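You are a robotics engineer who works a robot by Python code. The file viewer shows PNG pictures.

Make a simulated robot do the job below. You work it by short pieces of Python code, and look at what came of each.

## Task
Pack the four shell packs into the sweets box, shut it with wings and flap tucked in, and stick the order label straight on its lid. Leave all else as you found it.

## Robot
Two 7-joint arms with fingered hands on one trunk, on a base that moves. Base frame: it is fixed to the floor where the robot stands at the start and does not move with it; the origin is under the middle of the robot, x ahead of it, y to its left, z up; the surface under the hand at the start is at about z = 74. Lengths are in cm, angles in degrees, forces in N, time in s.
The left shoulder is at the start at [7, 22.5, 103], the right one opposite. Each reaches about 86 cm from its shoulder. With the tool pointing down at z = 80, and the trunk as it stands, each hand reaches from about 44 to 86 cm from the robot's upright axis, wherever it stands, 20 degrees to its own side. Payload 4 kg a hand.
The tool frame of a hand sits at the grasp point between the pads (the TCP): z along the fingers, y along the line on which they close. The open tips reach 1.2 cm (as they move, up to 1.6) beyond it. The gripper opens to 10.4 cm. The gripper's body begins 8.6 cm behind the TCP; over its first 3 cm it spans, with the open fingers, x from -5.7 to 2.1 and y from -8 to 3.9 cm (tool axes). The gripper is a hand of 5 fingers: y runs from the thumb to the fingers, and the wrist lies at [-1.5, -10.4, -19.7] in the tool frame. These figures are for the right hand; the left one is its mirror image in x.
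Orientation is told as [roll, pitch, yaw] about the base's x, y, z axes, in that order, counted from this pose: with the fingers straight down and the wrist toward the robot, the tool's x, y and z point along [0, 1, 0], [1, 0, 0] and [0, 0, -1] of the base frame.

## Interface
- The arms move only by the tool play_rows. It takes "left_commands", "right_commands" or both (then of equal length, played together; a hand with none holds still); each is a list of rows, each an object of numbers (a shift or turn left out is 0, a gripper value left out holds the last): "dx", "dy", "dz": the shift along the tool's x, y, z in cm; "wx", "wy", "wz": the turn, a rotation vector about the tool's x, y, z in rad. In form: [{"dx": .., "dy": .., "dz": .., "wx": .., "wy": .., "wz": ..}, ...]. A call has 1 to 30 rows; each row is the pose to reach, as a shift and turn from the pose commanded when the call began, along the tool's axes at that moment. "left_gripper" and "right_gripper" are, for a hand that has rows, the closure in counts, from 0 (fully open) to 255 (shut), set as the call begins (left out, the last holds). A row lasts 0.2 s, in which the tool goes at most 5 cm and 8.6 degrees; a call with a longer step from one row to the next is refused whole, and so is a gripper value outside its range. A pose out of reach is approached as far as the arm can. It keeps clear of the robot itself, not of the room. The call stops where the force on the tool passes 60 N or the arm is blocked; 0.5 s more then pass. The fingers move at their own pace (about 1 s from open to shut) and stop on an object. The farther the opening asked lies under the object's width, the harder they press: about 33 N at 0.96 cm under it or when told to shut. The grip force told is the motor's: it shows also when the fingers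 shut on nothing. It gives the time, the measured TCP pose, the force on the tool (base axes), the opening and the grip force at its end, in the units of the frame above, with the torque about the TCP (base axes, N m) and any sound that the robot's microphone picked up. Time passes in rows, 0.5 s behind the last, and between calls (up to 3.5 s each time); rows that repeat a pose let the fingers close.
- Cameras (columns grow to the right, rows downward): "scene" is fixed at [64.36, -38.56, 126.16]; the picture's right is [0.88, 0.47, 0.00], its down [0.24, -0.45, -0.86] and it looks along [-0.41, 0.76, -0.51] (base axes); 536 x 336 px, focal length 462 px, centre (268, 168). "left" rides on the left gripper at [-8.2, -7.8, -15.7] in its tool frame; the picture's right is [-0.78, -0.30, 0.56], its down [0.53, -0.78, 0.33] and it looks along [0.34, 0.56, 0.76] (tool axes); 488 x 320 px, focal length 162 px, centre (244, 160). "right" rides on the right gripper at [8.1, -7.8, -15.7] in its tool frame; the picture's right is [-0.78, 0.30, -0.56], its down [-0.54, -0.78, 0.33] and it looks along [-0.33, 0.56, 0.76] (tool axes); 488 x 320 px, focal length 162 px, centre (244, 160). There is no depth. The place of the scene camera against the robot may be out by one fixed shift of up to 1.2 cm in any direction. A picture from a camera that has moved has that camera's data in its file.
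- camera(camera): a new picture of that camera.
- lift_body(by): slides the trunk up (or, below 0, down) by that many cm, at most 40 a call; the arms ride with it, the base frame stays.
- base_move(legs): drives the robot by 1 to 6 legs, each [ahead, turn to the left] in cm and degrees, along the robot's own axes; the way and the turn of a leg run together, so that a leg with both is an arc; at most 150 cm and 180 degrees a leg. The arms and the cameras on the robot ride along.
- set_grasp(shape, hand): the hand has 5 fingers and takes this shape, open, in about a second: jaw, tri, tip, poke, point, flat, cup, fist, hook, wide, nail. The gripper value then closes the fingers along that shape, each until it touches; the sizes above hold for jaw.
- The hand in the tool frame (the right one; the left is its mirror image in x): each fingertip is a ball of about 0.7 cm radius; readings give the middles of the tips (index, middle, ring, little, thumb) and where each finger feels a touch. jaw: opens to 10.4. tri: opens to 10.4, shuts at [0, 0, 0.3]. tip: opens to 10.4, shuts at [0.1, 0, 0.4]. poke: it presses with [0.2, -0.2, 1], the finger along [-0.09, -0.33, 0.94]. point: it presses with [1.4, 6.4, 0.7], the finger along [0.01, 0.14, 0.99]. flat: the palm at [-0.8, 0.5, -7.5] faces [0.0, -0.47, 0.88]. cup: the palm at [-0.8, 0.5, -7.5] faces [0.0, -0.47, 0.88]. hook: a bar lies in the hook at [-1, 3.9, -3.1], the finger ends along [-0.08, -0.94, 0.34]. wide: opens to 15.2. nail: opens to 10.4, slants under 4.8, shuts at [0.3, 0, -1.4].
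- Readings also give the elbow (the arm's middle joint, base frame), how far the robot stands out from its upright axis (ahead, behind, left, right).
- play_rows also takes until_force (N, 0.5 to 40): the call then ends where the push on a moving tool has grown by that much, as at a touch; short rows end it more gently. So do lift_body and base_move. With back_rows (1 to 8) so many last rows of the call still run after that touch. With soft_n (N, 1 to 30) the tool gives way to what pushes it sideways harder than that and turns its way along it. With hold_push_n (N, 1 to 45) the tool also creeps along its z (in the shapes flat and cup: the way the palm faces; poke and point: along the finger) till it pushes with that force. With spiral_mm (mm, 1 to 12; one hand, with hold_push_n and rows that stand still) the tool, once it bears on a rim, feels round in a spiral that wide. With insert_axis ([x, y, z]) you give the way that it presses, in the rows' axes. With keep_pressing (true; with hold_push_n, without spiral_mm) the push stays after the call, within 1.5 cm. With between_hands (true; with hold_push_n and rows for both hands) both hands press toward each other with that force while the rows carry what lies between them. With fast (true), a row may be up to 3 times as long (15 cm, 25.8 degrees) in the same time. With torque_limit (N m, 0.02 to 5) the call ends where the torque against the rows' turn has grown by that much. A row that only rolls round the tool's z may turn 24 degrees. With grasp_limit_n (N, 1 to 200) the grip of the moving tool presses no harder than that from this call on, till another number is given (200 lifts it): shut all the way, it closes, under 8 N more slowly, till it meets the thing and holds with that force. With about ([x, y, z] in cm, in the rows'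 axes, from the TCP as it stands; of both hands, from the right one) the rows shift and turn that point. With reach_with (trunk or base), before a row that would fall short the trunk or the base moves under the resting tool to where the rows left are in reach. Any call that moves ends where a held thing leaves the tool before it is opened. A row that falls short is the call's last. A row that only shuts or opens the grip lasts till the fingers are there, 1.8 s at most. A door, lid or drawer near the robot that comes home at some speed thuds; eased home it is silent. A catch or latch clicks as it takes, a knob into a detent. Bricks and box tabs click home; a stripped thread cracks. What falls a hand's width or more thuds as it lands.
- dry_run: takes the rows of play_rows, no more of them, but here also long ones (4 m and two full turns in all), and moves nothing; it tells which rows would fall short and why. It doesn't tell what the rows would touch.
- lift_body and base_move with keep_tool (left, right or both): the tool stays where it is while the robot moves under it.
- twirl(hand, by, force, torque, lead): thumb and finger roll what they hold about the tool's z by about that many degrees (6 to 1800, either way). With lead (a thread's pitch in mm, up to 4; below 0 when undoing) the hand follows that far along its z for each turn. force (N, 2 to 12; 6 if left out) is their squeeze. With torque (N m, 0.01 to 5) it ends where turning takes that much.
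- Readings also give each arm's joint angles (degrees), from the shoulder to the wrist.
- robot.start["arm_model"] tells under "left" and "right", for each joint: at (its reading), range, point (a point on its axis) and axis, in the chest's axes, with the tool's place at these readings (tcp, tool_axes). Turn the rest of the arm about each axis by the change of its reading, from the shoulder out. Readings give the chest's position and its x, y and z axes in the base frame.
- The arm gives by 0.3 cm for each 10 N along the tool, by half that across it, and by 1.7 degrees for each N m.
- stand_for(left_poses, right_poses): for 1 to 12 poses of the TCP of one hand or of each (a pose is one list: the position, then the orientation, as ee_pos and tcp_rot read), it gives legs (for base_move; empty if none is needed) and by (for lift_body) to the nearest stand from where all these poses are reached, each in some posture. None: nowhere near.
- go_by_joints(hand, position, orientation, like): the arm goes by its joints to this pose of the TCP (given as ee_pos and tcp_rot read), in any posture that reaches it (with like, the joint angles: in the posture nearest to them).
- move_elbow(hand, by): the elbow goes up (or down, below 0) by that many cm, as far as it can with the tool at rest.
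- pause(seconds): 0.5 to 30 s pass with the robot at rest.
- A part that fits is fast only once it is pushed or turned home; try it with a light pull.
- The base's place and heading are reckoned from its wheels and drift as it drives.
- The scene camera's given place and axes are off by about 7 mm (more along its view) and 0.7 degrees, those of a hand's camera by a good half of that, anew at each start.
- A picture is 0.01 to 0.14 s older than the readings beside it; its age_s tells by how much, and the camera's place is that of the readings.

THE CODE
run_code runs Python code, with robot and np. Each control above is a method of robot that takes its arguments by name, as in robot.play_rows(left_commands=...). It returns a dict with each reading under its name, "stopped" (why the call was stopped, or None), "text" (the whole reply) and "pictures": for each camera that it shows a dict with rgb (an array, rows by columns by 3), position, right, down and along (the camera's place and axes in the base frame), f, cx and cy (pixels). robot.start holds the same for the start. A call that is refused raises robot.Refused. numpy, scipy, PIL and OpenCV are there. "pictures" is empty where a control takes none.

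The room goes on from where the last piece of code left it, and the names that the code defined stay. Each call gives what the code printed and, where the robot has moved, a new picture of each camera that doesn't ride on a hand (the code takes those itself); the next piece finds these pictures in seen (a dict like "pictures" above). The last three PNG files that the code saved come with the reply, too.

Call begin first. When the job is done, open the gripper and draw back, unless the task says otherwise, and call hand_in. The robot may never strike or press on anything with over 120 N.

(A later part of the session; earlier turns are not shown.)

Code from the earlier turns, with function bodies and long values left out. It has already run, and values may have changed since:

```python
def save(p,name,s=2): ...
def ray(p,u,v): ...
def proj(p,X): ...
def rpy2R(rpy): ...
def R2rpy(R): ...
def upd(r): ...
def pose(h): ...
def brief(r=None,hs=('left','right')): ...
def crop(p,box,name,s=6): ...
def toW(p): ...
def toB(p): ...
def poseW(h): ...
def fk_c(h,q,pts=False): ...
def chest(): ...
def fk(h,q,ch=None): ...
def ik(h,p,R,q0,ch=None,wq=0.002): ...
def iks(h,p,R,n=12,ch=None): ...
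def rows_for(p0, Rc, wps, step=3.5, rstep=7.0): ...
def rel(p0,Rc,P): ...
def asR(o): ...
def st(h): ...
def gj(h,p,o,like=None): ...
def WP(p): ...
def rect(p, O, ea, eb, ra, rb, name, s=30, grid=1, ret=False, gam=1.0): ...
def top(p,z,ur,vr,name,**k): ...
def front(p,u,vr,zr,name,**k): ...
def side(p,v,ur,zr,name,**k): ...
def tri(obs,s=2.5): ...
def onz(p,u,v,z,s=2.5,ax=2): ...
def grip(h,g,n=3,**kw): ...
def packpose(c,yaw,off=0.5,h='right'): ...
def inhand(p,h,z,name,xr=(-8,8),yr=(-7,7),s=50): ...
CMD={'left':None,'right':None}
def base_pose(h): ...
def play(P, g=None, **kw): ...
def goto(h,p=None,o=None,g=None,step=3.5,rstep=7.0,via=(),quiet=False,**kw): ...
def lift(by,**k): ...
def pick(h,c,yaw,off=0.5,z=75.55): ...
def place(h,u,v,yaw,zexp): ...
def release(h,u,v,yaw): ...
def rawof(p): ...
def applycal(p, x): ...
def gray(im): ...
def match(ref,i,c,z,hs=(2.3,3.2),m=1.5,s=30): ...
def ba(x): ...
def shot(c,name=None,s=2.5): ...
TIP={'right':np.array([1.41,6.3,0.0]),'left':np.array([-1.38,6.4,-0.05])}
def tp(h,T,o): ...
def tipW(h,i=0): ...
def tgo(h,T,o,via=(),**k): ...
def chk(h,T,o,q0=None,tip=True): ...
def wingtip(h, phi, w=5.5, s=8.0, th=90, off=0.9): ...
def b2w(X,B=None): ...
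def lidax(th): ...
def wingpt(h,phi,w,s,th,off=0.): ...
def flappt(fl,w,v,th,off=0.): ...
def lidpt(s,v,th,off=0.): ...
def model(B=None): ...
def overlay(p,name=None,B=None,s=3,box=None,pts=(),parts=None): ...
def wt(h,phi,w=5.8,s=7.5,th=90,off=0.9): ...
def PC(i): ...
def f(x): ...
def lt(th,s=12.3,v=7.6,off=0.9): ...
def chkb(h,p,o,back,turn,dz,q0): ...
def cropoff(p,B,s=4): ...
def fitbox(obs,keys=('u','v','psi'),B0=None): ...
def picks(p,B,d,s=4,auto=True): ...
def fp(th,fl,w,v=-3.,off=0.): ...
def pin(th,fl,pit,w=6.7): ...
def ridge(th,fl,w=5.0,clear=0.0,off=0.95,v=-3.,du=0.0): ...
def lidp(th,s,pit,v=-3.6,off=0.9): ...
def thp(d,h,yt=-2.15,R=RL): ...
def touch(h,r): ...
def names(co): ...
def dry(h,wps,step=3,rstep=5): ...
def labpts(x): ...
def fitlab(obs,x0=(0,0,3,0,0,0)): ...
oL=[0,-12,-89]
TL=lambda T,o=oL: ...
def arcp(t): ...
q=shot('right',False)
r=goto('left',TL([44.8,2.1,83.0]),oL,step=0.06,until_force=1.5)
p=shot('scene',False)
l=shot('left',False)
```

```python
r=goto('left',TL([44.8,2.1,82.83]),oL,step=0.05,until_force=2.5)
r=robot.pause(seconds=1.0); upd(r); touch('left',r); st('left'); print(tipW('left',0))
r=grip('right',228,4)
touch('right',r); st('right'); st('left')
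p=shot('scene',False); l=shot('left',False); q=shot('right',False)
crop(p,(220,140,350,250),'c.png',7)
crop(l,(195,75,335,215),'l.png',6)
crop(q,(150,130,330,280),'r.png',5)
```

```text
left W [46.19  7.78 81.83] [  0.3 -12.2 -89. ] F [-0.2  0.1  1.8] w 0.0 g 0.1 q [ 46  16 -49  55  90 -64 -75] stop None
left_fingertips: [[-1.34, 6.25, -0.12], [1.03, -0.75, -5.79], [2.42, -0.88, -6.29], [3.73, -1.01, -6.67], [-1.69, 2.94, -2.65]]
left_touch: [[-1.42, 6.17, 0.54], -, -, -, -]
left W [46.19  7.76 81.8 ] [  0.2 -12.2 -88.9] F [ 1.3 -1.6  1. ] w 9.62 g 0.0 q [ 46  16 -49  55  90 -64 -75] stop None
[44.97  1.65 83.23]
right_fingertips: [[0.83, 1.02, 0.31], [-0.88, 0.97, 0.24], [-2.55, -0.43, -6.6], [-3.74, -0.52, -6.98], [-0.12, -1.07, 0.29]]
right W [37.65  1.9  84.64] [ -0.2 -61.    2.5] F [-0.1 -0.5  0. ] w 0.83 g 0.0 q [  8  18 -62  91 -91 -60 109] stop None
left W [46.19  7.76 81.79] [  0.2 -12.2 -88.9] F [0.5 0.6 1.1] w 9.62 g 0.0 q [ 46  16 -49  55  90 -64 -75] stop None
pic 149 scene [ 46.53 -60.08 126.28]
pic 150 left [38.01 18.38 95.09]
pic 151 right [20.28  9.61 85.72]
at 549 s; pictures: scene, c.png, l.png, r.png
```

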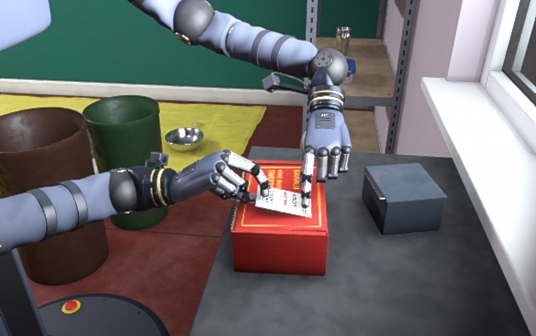

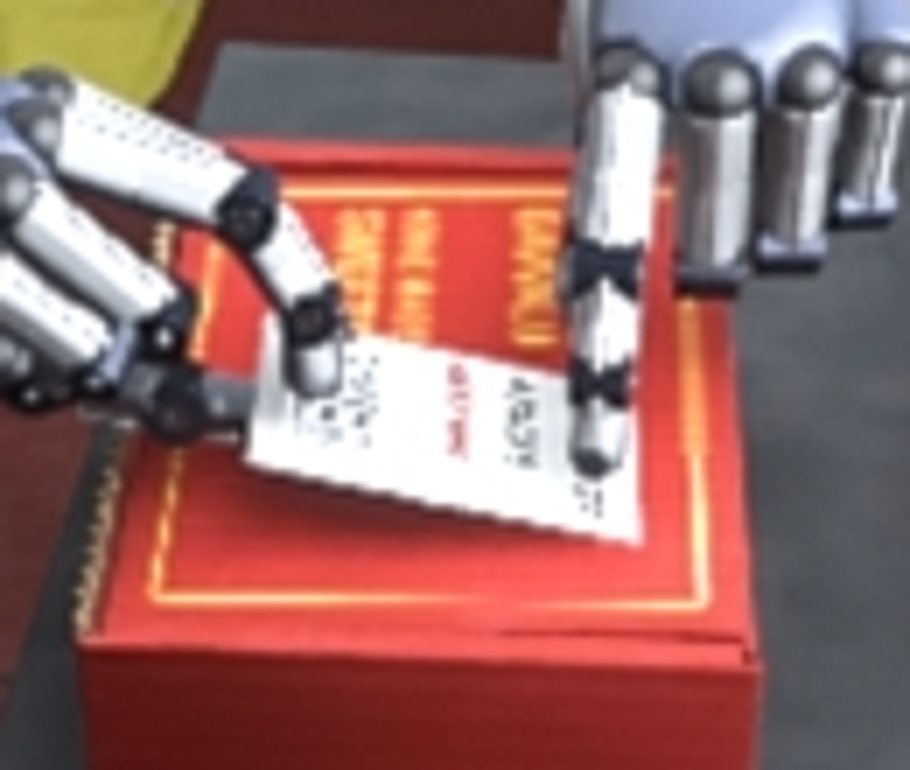

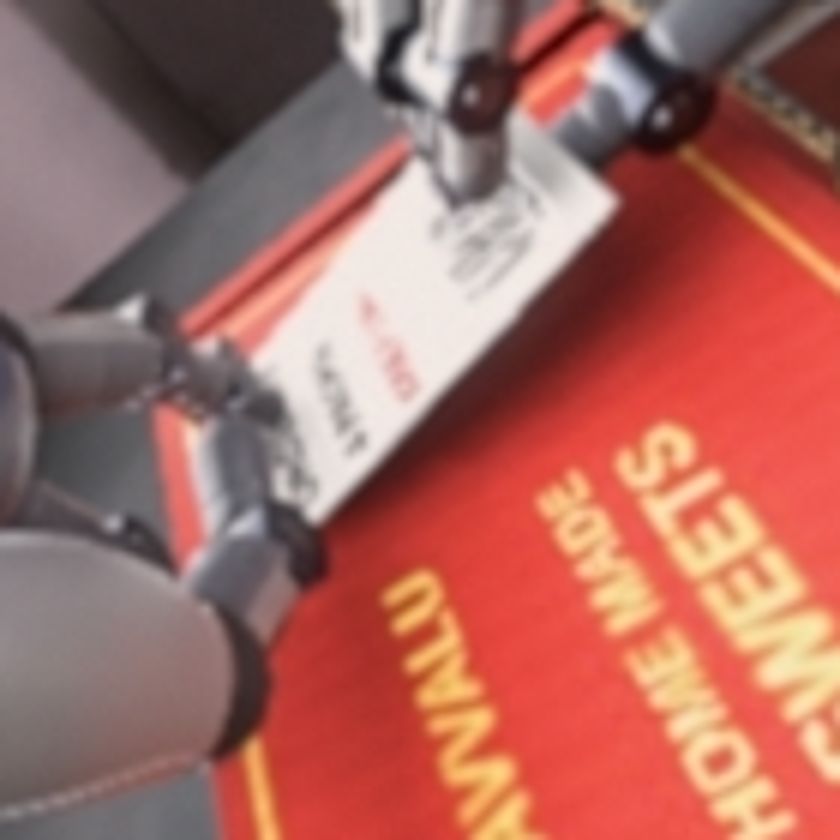

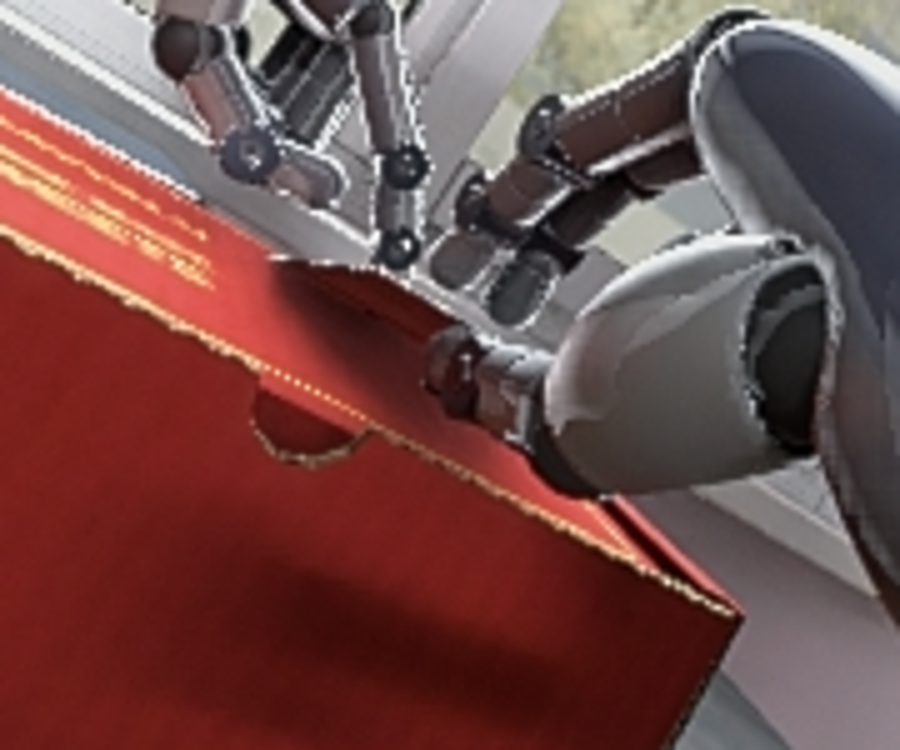

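```python
c0=base_pose('right')[0].copy(); bk=np.array([np.cos(np.radians(2.8)),np.sin(np.radians(2.8)),0])
r=goto('right',c0-3.2*bk+[0,0,0.1],[0,-61,2.2],step=0.2,until_force=3)
touch('right',r); touch('left',r); st('left')
p=shot('scene',False); l=shot('left',False); q=shot('right',False)
crop(p,(220,140,350,250),'c.png',7)
crop(l,(195,75,335,215),'l.png',6)
crop(q,(150,130,330,280),'r.png',5)
```

```text
right W [34.53  1.78 84.8 ] [ -0.2 -61.    2.5] F [ 0.3 -0.5 -0.7] w 1.11 g 0.1 q [  4  20 -64  94 -93 -62 108] stop None
right_fingertips: [[0.77, 1.2, 0.35], [-0.9, 1.13, 0.37], [-2.49, -0.71, -5.61], [-3.68, -0.79, -6.24], [-0.01, -1.39, 0.29]]
left_fingertips: [[-1.41, 6.23, 0.01], [1.03, -0.75, -5.79], [2.42, -0.88, -6.29], [3.73, -1.01, -6.67], [-1.69, 2.94, -2.65]]
left W [46.32  7.88 81.68] [  0.3 -12.  -89. ] F [0.2 1.2 0.9] w 0.0 g 0.0 q [ 46  16 -49  55  90 -64 -75] stop None
pic 152 scene [ 46.53 -60.08 126.28]
pic 153 left [38.02 18.37 95.08]
pic 154 right [17.18  9.49 85.96]
at 553 s; pictures: scene, c.png, l.png, r.png
```

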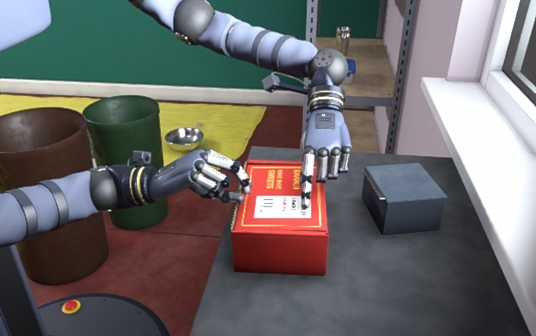

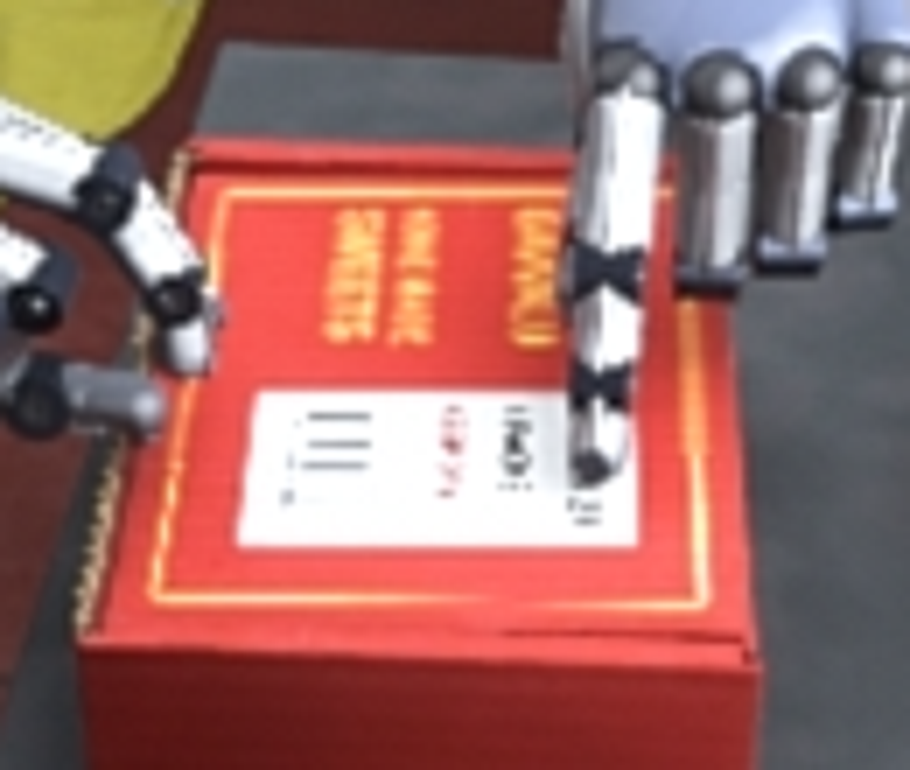

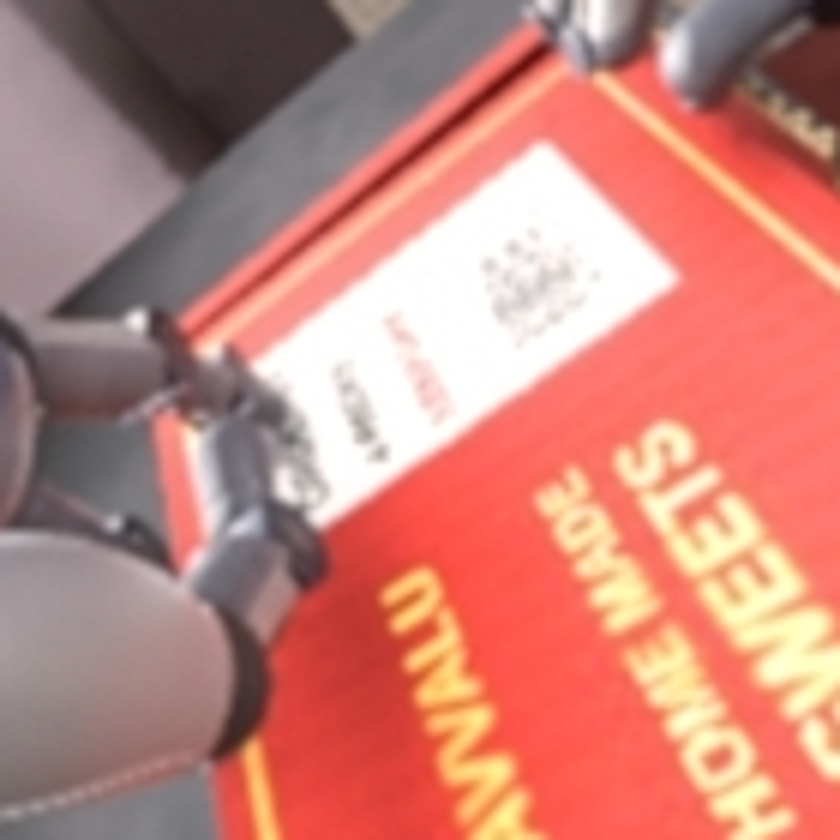

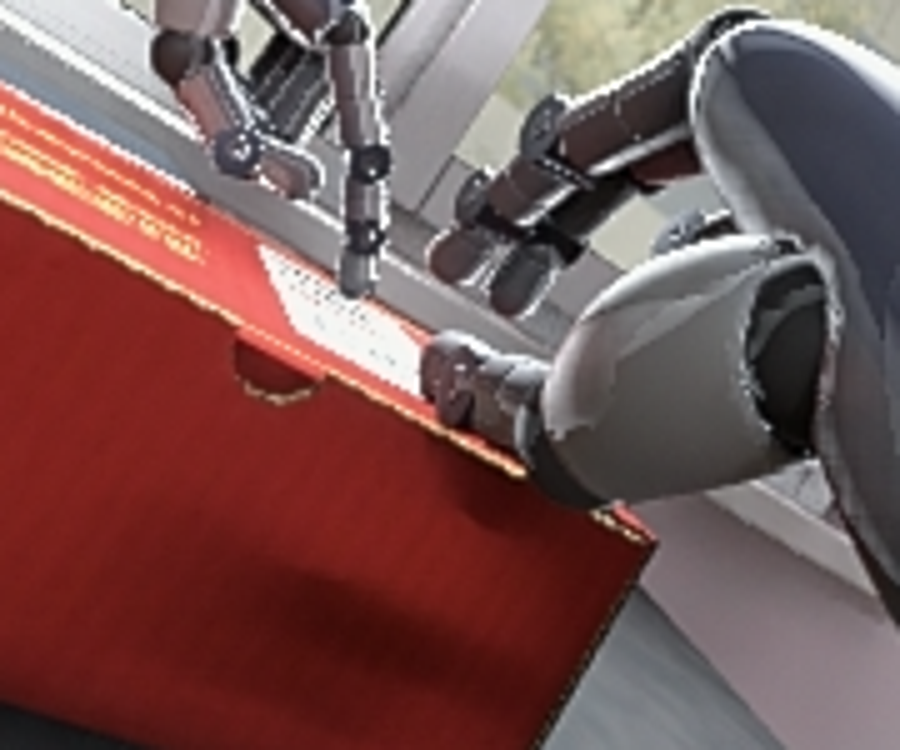

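```python
wps=[([33,1.7,89],[0,-58,2.2]),([35,-16,96],[0,-35,10])]
print(dry('right',wps))
r=goto('right',*wps[1],via=[wps[0]],step=2,rstep=5)
r=goto('left',TL([44.8,2.1,87]),oL,step=0.6)
p=shot('scene',False); l=shot('left',False); q=shot('right',False)
def lidview(pc,name):
    ps_=np.radians(2.8); ea=np.array([np.cos(ps_),np.sin(ps_),np.tan(np.radians(2.0))]); ea/=np.linalg.norm(ea); eb=np.array([-np.sin(ps_),np.cos(ps_),0])
    rect(pc,np.array([41.2,5.8,82.25]),-eb,-ea,(-12,12),(-8.5,8.5),name,s=42,grid=0 or 1)
lidview(p,'a.png'); lidview(l,'b.png'); lidview(q,'c.png')
```

```text
every row is in reach | right fingertips at the last pose, as now bent (base frame): [[38.9, -1.4, 96.5], [39.8, -2.9, 96.5], [36.3, -6.8, 100.3], [36.5, -8.0, 100.8], [37.5, -3.2, 95.1]]
right W [ 35.   -15.93  96.27] [  0.1 -34.9   9.9] F [ 0.2 -0.8 -1.3] w 1.11 g 0.2 q [  9  64 -45 135 -21 -49  79] stop None
left W [46.16  7.86 85.78] [  0.3 -12.  -89.1] F [ 0.1 -0.5  0.4] w 0.0 g 0.1 q [ 48  18 -49  62  89 -67 -68] stop None
pic 155 scene [ 46.53 -60.08 126.28]
pic 156 left [38.02 18.39 99.22]
pic 157 right [ 18.69 -10.2  104.8 ]
at 558 s; pictures: scene, a.png, b.png, c.png
```

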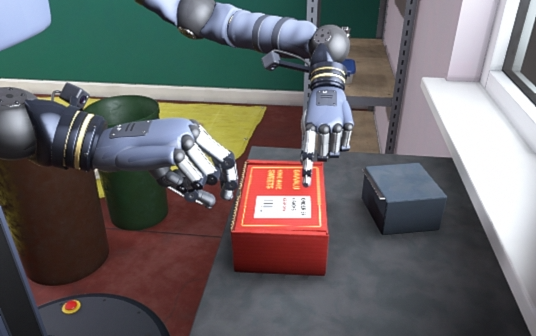

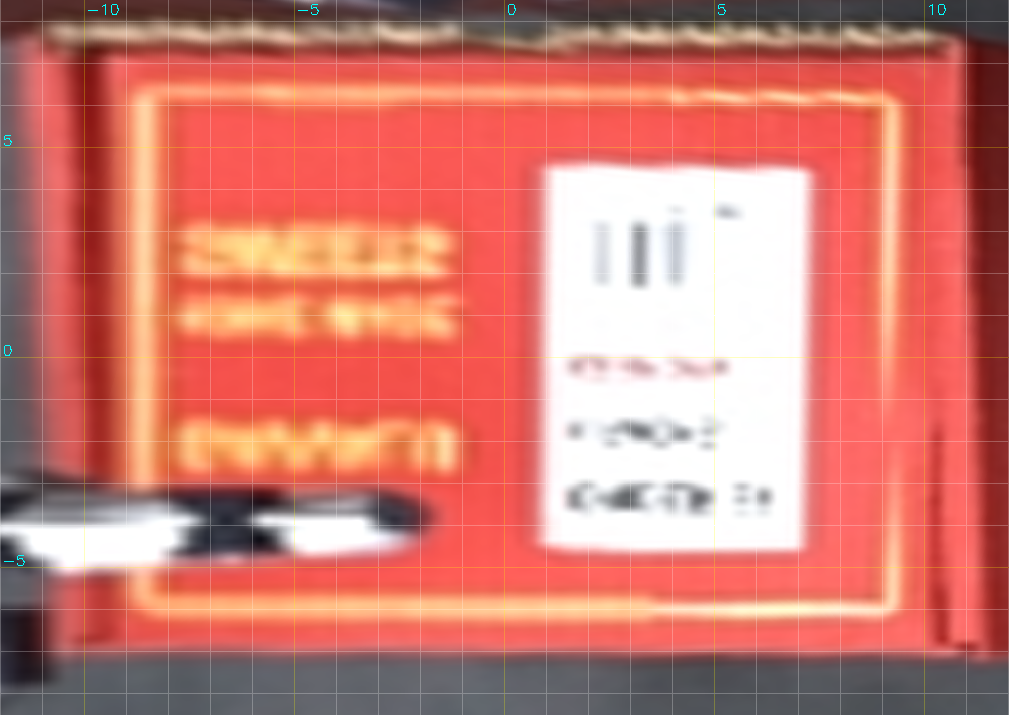

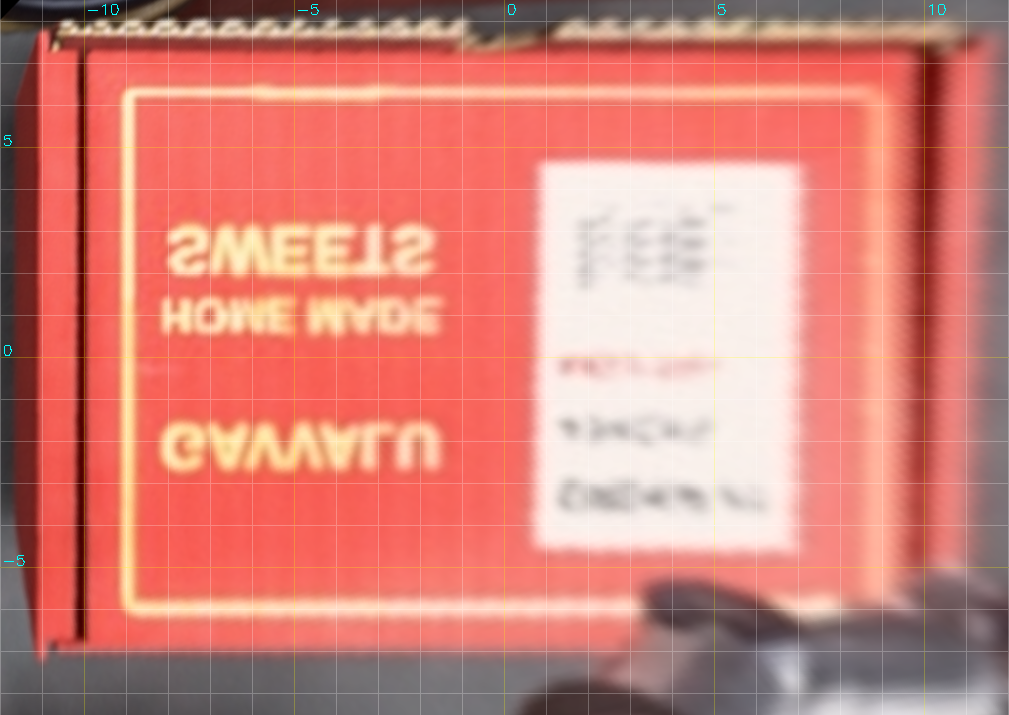

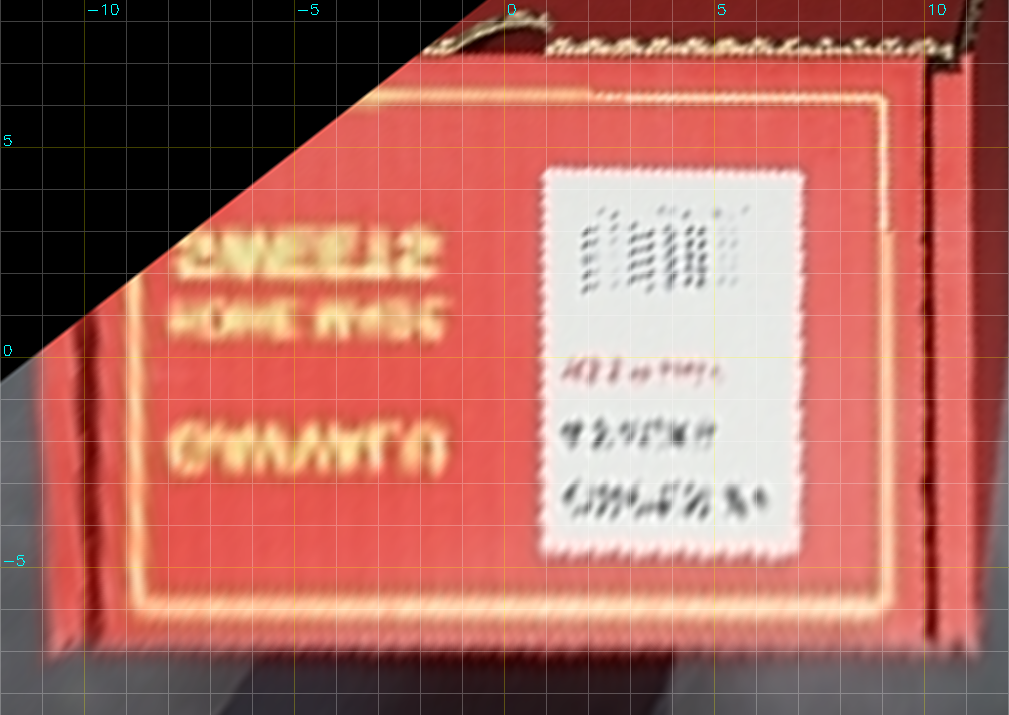

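```python
TIP['left']=np.array([-1.41,6.25,0.0])
def labp(a,b):
    ps_=np.radians(2.8)
    return np.array([41.25+a*np.cos(ps_)-b*np.sin(ps_),1.85+a*np.sin(ps_)+b*np.cos(ps_),82.25+0.035*a+0.7])
def press(a,b,F=6,hold=1.0):
    X=labp(a,b)
    goto('left',TL(X+[0,0,0.6]),oL,step=0.8,via=[(TL(X+[0,0,2.0]),oL)],quiet=True)
    r=goto('left',TL(X+[0,0,-0.85]),oL,step=0.08,until_force=F,quiet=True)
    s1=r['stopped']
    r=robot.pause(seconds=hold); upd(r)
    print((a,b),'stop',s1,'tip',tipW('left',0).round(2),'F',r['left_wrist_force']); touch('left',r)
    pc=shot('scene',False)
    goto('left',TL(X+[0,0,2.0]),oL,step=0.4,quiet=True)
    return pc
pc=press(0,0)
p=shot('scene',False); q=shot('right',False)
crop(pc,(220,140,350,280),'a.png',6); crop(p,(220,140,350,280),'b.png',6)
```

```text
(0, 0) stop stopped in row 19 (left hand): the force on the tool changed by as much as was asked; the commanded pose now lies on the row's line, as far along as the tool got tip [41.34  1.67 82.75] F [-0.1, -1.1, 2.7]
left_fingertips: [[-1.41, 6.23, 0.01], [1.03, -0.75, -5.79], [2.42, -0.88, -6.29], [3.73, -1.01, -6.67], [-1.69, 2.94, -2.65]]
left_touch: [[-1.32, 6.18, 0.5], -, -, -, -]
pic 158 scene [ 46.53 -60.08 126.28]
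pic 159 scene [ 46.53 -60.08 126.28]
pic 160 right [ 18.69 -10.2  104.8 ]
at 567 s; pictures: scene, a.png, b.png
```

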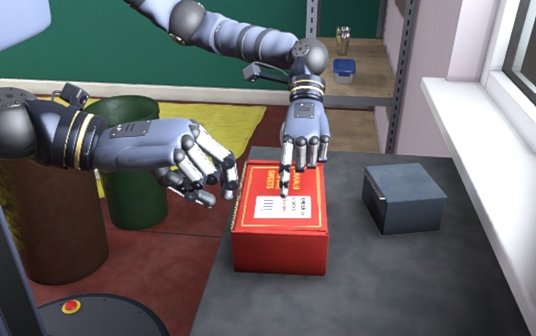

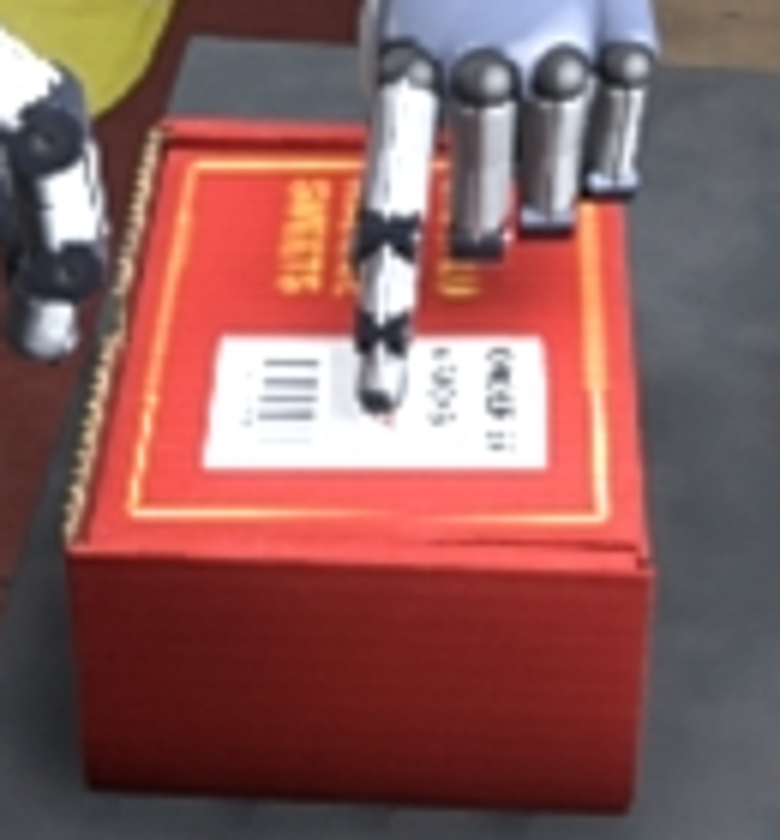

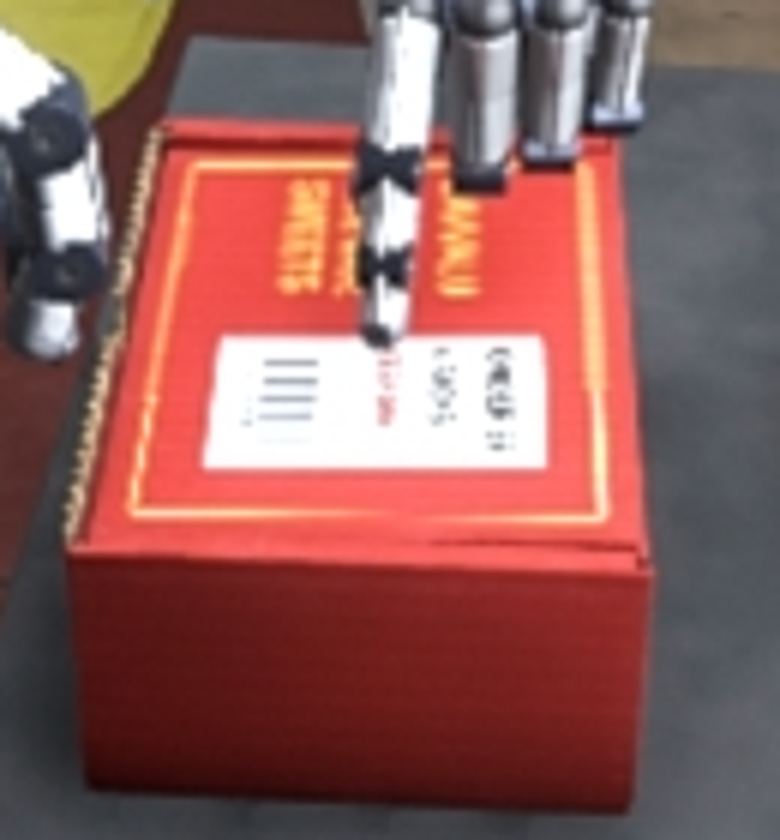

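```python
oP=[0,-7,-89]
print(dry('left',[(TL(labp(0,0)+[0,0,2],oP),oP),(TL(labp(-3.4,-2),oP),oP),(TL(labp(3.4,-2),oP),oP),(TL(labp(3.4,2),oP),oP),(TL(labp(-3.4,2),oP),oP)])[:60])
def press2(a,b,F=7,n=10):
    X=labp(a,b)
    goto('left',TL(X+[0,0,0.15],oP),oP,step=0.7,rstep=3,via=[(TL(X+[0,0,1.6],oP),oP)],quiet=True)
    r=robot.play_rows(left_commands=[dict(dx=0.0)]*n,hold_push_n=F); upd(r)
    print((a,b),'stop',r['stopped'],'tip',tipW('left',0).round(2),'F',r['left_wrist_force'],[l for l in r['text'].split('\n') if 'mean' in l or 'ound' in l or 'touch' in l])
    pc=shot('scene',False)
    # resync the commanded pose and go straight up
    r=robot.play_rows(left_commands=[dict(dz=-0.3),dict(dz=-0.7),dict(dz=-1.2),dict(dz=-1.6)]); upd(r)
    CMD['left']=tuple(poseW('left')) if isinstance(CMD.get('left'),tuple) else CMD['left']
    return pc
print(type(CMD['left']),CMD['left'])
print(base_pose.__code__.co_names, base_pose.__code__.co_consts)
```

```text
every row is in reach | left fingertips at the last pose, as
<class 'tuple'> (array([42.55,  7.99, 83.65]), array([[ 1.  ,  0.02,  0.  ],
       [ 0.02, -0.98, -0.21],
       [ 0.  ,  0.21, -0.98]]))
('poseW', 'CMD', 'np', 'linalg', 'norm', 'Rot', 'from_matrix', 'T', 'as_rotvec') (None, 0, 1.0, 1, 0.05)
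at 567 s; pictures: scene
```

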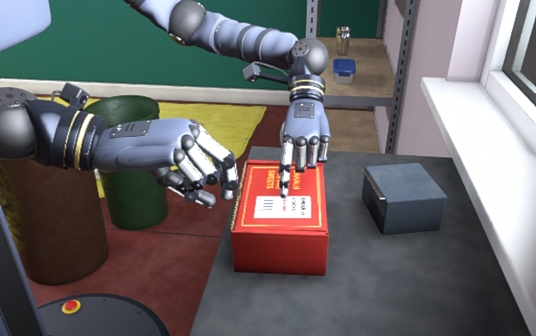

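```python
pcs=[]
for ab in [(0,0),(3.4,-1.9),(3.4,1.9),(-3.4,1.9),(-3.4,-1.9)]:
    pcs.append(press2(*ab))
    st('left')
p=shot('scene',False); q=shot('right',False)
crop(pcs[-1],(220,140,350,280),'a.png',6); crop(p,(220,140,350,280),'b.png',6)
```

```text
(0, 0) stop None tip [41.31  1.77 82.52] F [-1.5, 1.5, 6.3] ['left_mean force: [-0.53, 1.52, 4.66]', 'left_touch: [[-1.42, 6.28, 0.39], -, -, -, -]', 'right_mean force: [0.19, 0.19, 0.14]']
pic 161 scene [ 46.53 -60.08 126.28]
left W [42.71  8.16 83.1 ] [  0.1  -6.8 -89. ] F [-0.6  0.4 -0.1] w 9.59 g 0.1 q [ 44  21 -51  71  82 -65 -62] stop None
(3.4, -1.9) stop None tip [44.55  0.09 82.74] F [-1.9, 1.7, 6.8] ['left_mean force: [-1.15, 2.08, 4.89]', 'left_touch: [[-1.45, 6.19, 0.37], -, -, -, -]', 'right_mean force: [0.09, 0.16, -0.14]']
pic 162 scene [ 46.53 -60.08 126.28]
left W [45.8   6.27 83.12] [  0.   -6.9 -88.9] F [0.2 0.2 0.7] w 0.0 g 0.0 q [ 48  14 -51  59  82 -66 -66] stop None
(3.4, 1.9) stop None tip [44.71  3.76 82.8 ] F [-1.7, 1.6, 6.9] ['left_mean force: [-0.9, 1.45, 4.49]', 'left_touch: [[-1.44, 6.28, 0.44], -, -, -, -]', 'right_mean force: [-0.02, 0.03, 0.16]']
pic 163 scene [ 46.53 -60.08 126.28]
left W [45.89 10.25 83.14] [  0.   -6.9 -89.1] F [-0.3 -1.  -0.4] w 9.61 g 0.0 q [ 47  18 -48  61  84 -68 -69] stop None
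(-3.4, 1.9) stop None tip [37.77  3.22 82.48] F [-1.0, 0.3, 5.1] ['left_mean force: [-0.55, 1.81, 4.46]', 'left_touch: [[-1.38, 6.29, 0.35], -, -, -, -]', 'right_mean force: [-0.01, -0.02, 0.1]']
pic 164 scene [ 46.53 -60.08 126.28]
left W [39.12  9.79 82.9 ] [  0.   -7.1 -89. ] F [-0.9 -1.2  0.4] w 0.01 g 0.2 q [ 38  26 -49  81  80 -65 -58] stop None
(-3.4, -1.9) stop None tip [38.   -0.38 82.59] F [-0.5, 3.3, 5.5] ['left_mean force: [-0.4, 1.95, 4.48]', 'left_touch: [[-1.4, 6.2, 0.36], -, -, -, -]', 'right_mean force: [-0.01, 0.08, -0.01]']
pic 165 scene [ 46.53 -60.08 126.28]
left W [39.01  5.84 82.84] [ -0.1  -7.1 -89. ] F [-0.2  0.2 -0.4] w 0.01 g 0.1 q [ 39  21 -51  79  77 -64 -56] stop None
pic 166 scene [ 46.53 -60.08 126.28]
pic 167 right [ 18.69 -10.21 104.81]
at 595 s; pictures: scene, a.png, b.png
```

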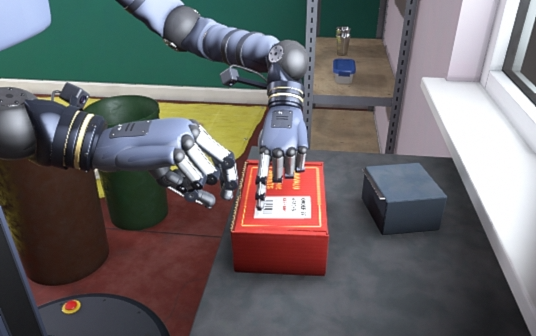

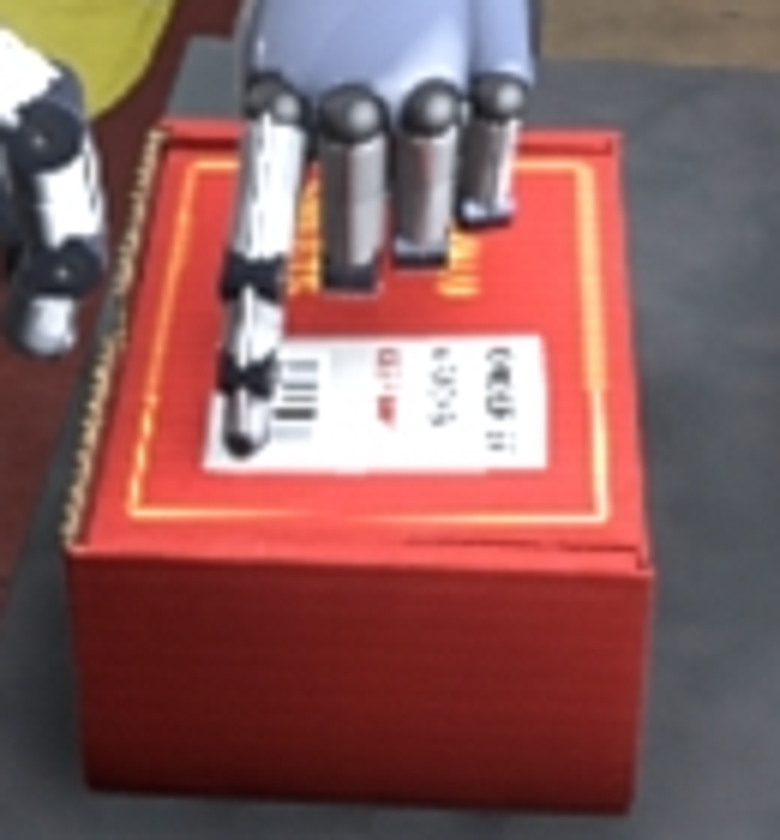

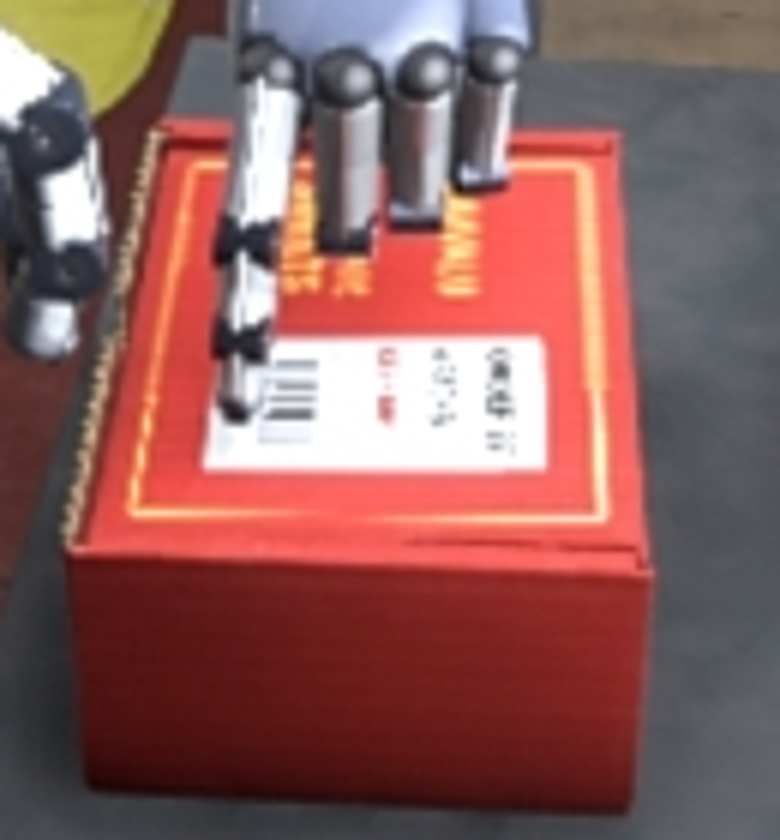

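```python
X=labp(-0.5,0)
goto('left',TL(X+[0,0,1.8],oP),oP,step=0.7,quiet=True)
pa=shot('scene',False); qa=shot('right',False)
goto('left',TL(X+[0,0,0.05],oP),oP,step=0.4,quiet=True)
r=robot.play_rows(left_commands=[dict(dx=0.0)]*10,hold_push_n=2); upd(r); print(tipW('left',0),r['left_wrist_force']); touch('left',r)
r=robot.play_rows(left_commands=[dict(dx=0.1*(i+1)) for i in range(10)],hold_push_n=2); upd(r); print(tipW('left',0),r['left_wrist_force']); touch('left',r)
r=robot.play_rows(left_commands=[dict(dx=1e-3,dz=-0.3),dict(dz=-0.7),dict(dz=-1.2),dict(dz=-2.0)]); upd(r)
CMD['left']=tuple(poseW('left'))
goto('left',TL(X+[0,0,1.8],oP),oP,step=0.7,quiet=True)
pb=shot('scene',False); qb=shot('right',False)
from PIL import Image
lidview(qa,'a.png'); lidview(qb,'b.png')
A=Image.open('a.png').convert('RGB'); B=Image.open('b.png').convert('RGB')
W_=Image.new('RGB',(1100,A.height)); W_.paste(A.crop((460,0,1008,A.height)),(0,0)); W_.paste(B.crop((460,0,1008,A.height)),(550,0)); W_.transpose(Image.FLIP_TOP_BOTTOM).save('ab.png')
crop(pa,(220,140,350,280),'a.png',6); crop(pb,(220,140,350,280),'b.png',6)
```

```text
pic 168 scene [ 46.53 -60.08 126.28]
pic 169 right [ 18.69 -10.2  104.8 ]
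[40.88  1.83 82.68] [0.1, 0.2, 1.4]
left_fingertips: [[-1.38, 6.31, -0.01], [1.03, -0.75, -5.79], [2.42, -0.88, -6.29], [3.73, -1.01, -6.67], [-1.69, 2.94, -2.65]]
left_touch: [[-1.46, 6.17, 0.49], -, -, -, -]
[42.    2.07 82.79] [-1.1, -0.6, 1.6]
left_fingertips: [[-1.3, 6.15, 0.01], [1.03, -0.75, -5.79], [2.42, -0.88, -6.29], [3.73, -1.01, -6.67], [-1.69, 2.94, -2.65]]
left_touch: [[-1.32, 6.27, 0.55], -, -, -, -]
pic 170 scene [ 46.53 -60.08 126.28]
pic 171 right [ 18.69 -10.21 104.8 ]
at 605 s; pictures: scene, ab.png, a.png, b.png
```

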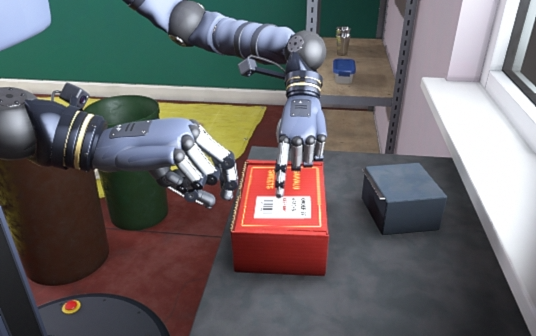

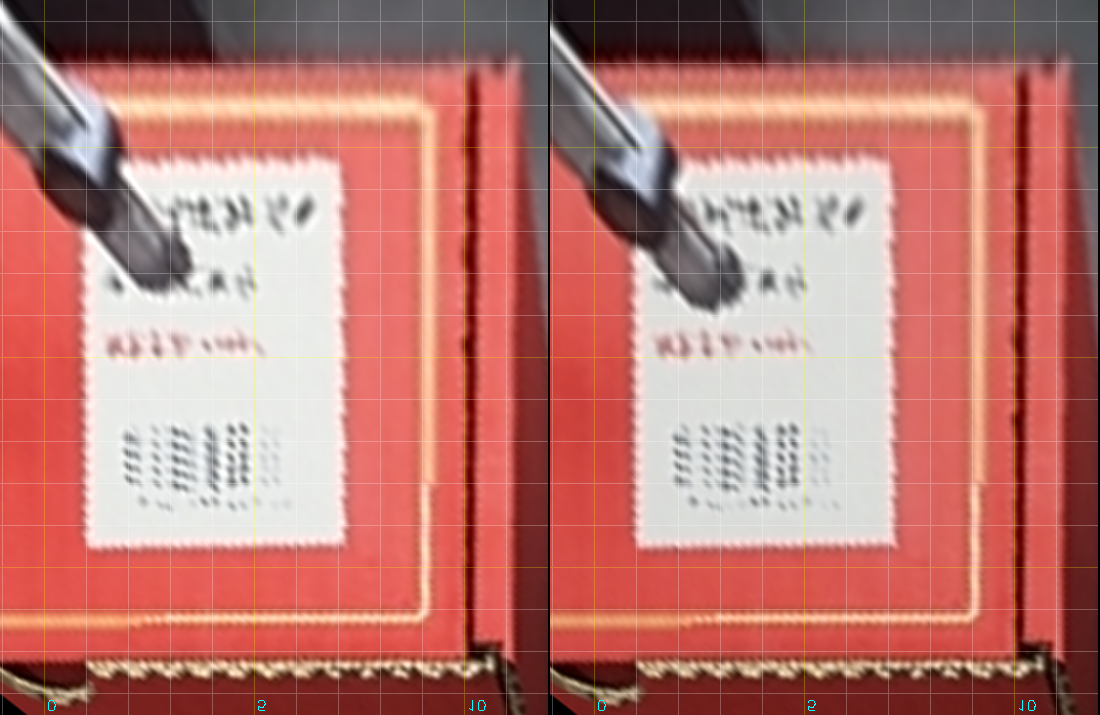

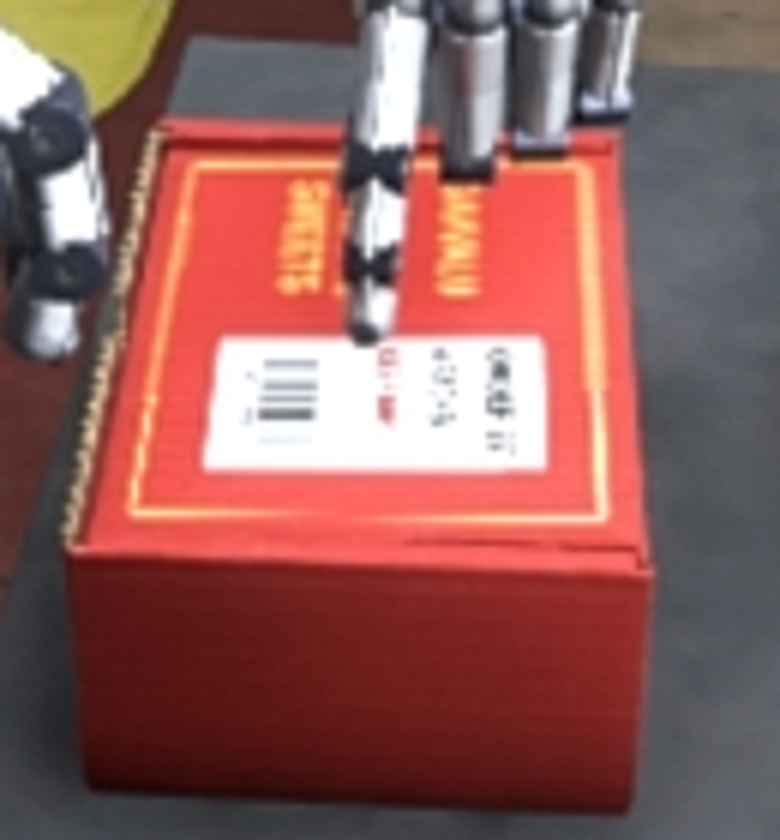

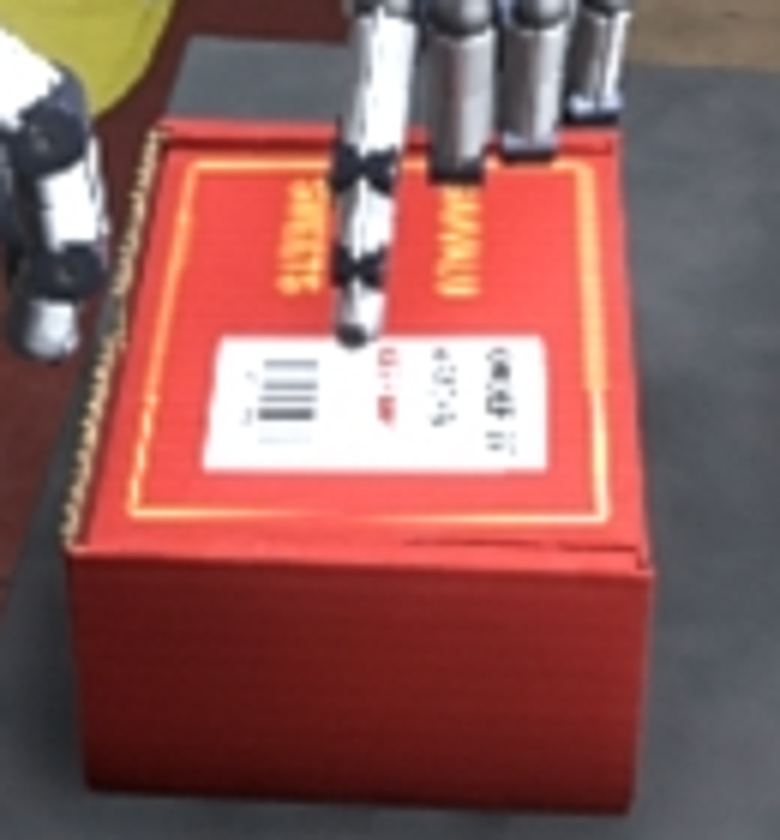

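```python
wps=[(TL([41,4,92],oP),oP),([42,22,97],[0,-14,-60]),([36,30,97],[0,-15,-30])]
print(dry('left',wps)[:80])
r=goto('left',*wps[-1],via=wps[:-1],step=2.5,rstep=6)
upd(robot.set_grasp(shape='jaw',hand='left')); grip('left',0,3)
r=goto('right',[33,-24,100],[0,-25,15],step=2.5,rstep=5)
upd(robot.set_grasp(shape='jaw',hand='right')); grip('right',0,3)
r=robot.pause(seconds=5); upd(r); st('left'); st('right')
p=shot('scene','s.png'); l=shot('left','l.png'); q=shot('right',False)
p0_=robot.start['pictures']['scene']['rgb']
Image.fromarray(np.vstack([np.asarray(p0_),np.asarray(p['rgb'])]).astype('uint8')).resize((1072,1344),Image.LANCZOS).save('cmp.png')
```

```text
every row is in reach | left fingertips at the last pose, as now bent (base fram
left W [35.89 30.01 97.15] [  0.2 -15.3 -30.3] F [-0.5 -0.2  0.3] w 0.0 g 0.0 q [  4  64 -15 126  53 -46  13] stop None
right W [ 32.87 -23.94 100.2 ] [  0.1 -25.1  14.9] F [ 0.1  0.1 -0.6] w 1.11 g 0.0 q [ 11  93 -39 136   0 -30  85] stop None
left W [36.01 30.12 96.96] [  0.1 -15.1 -30.3] F [ 0.4 -0.   0.5] w 10.4 g 0.1 q [  4  64 -15 126  53 -46  13] stop None
right W [ 32.91 -23.89 100.21] [  0.1 -25.1  15. ] F [-0.4  0.1  0.7] w 9.51 g 0.0 q [ 11  93 -39 136   0 -30  85] stop None
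pic 172 scene [ 46.53 -60.08 126.28]
pic 173 left [ 22.17  29.   109.62]
pic 174 right [ 17.84 -19.3  111.17]
at 622 s; pictures: scene, s.png, l.png, cmp.png
```

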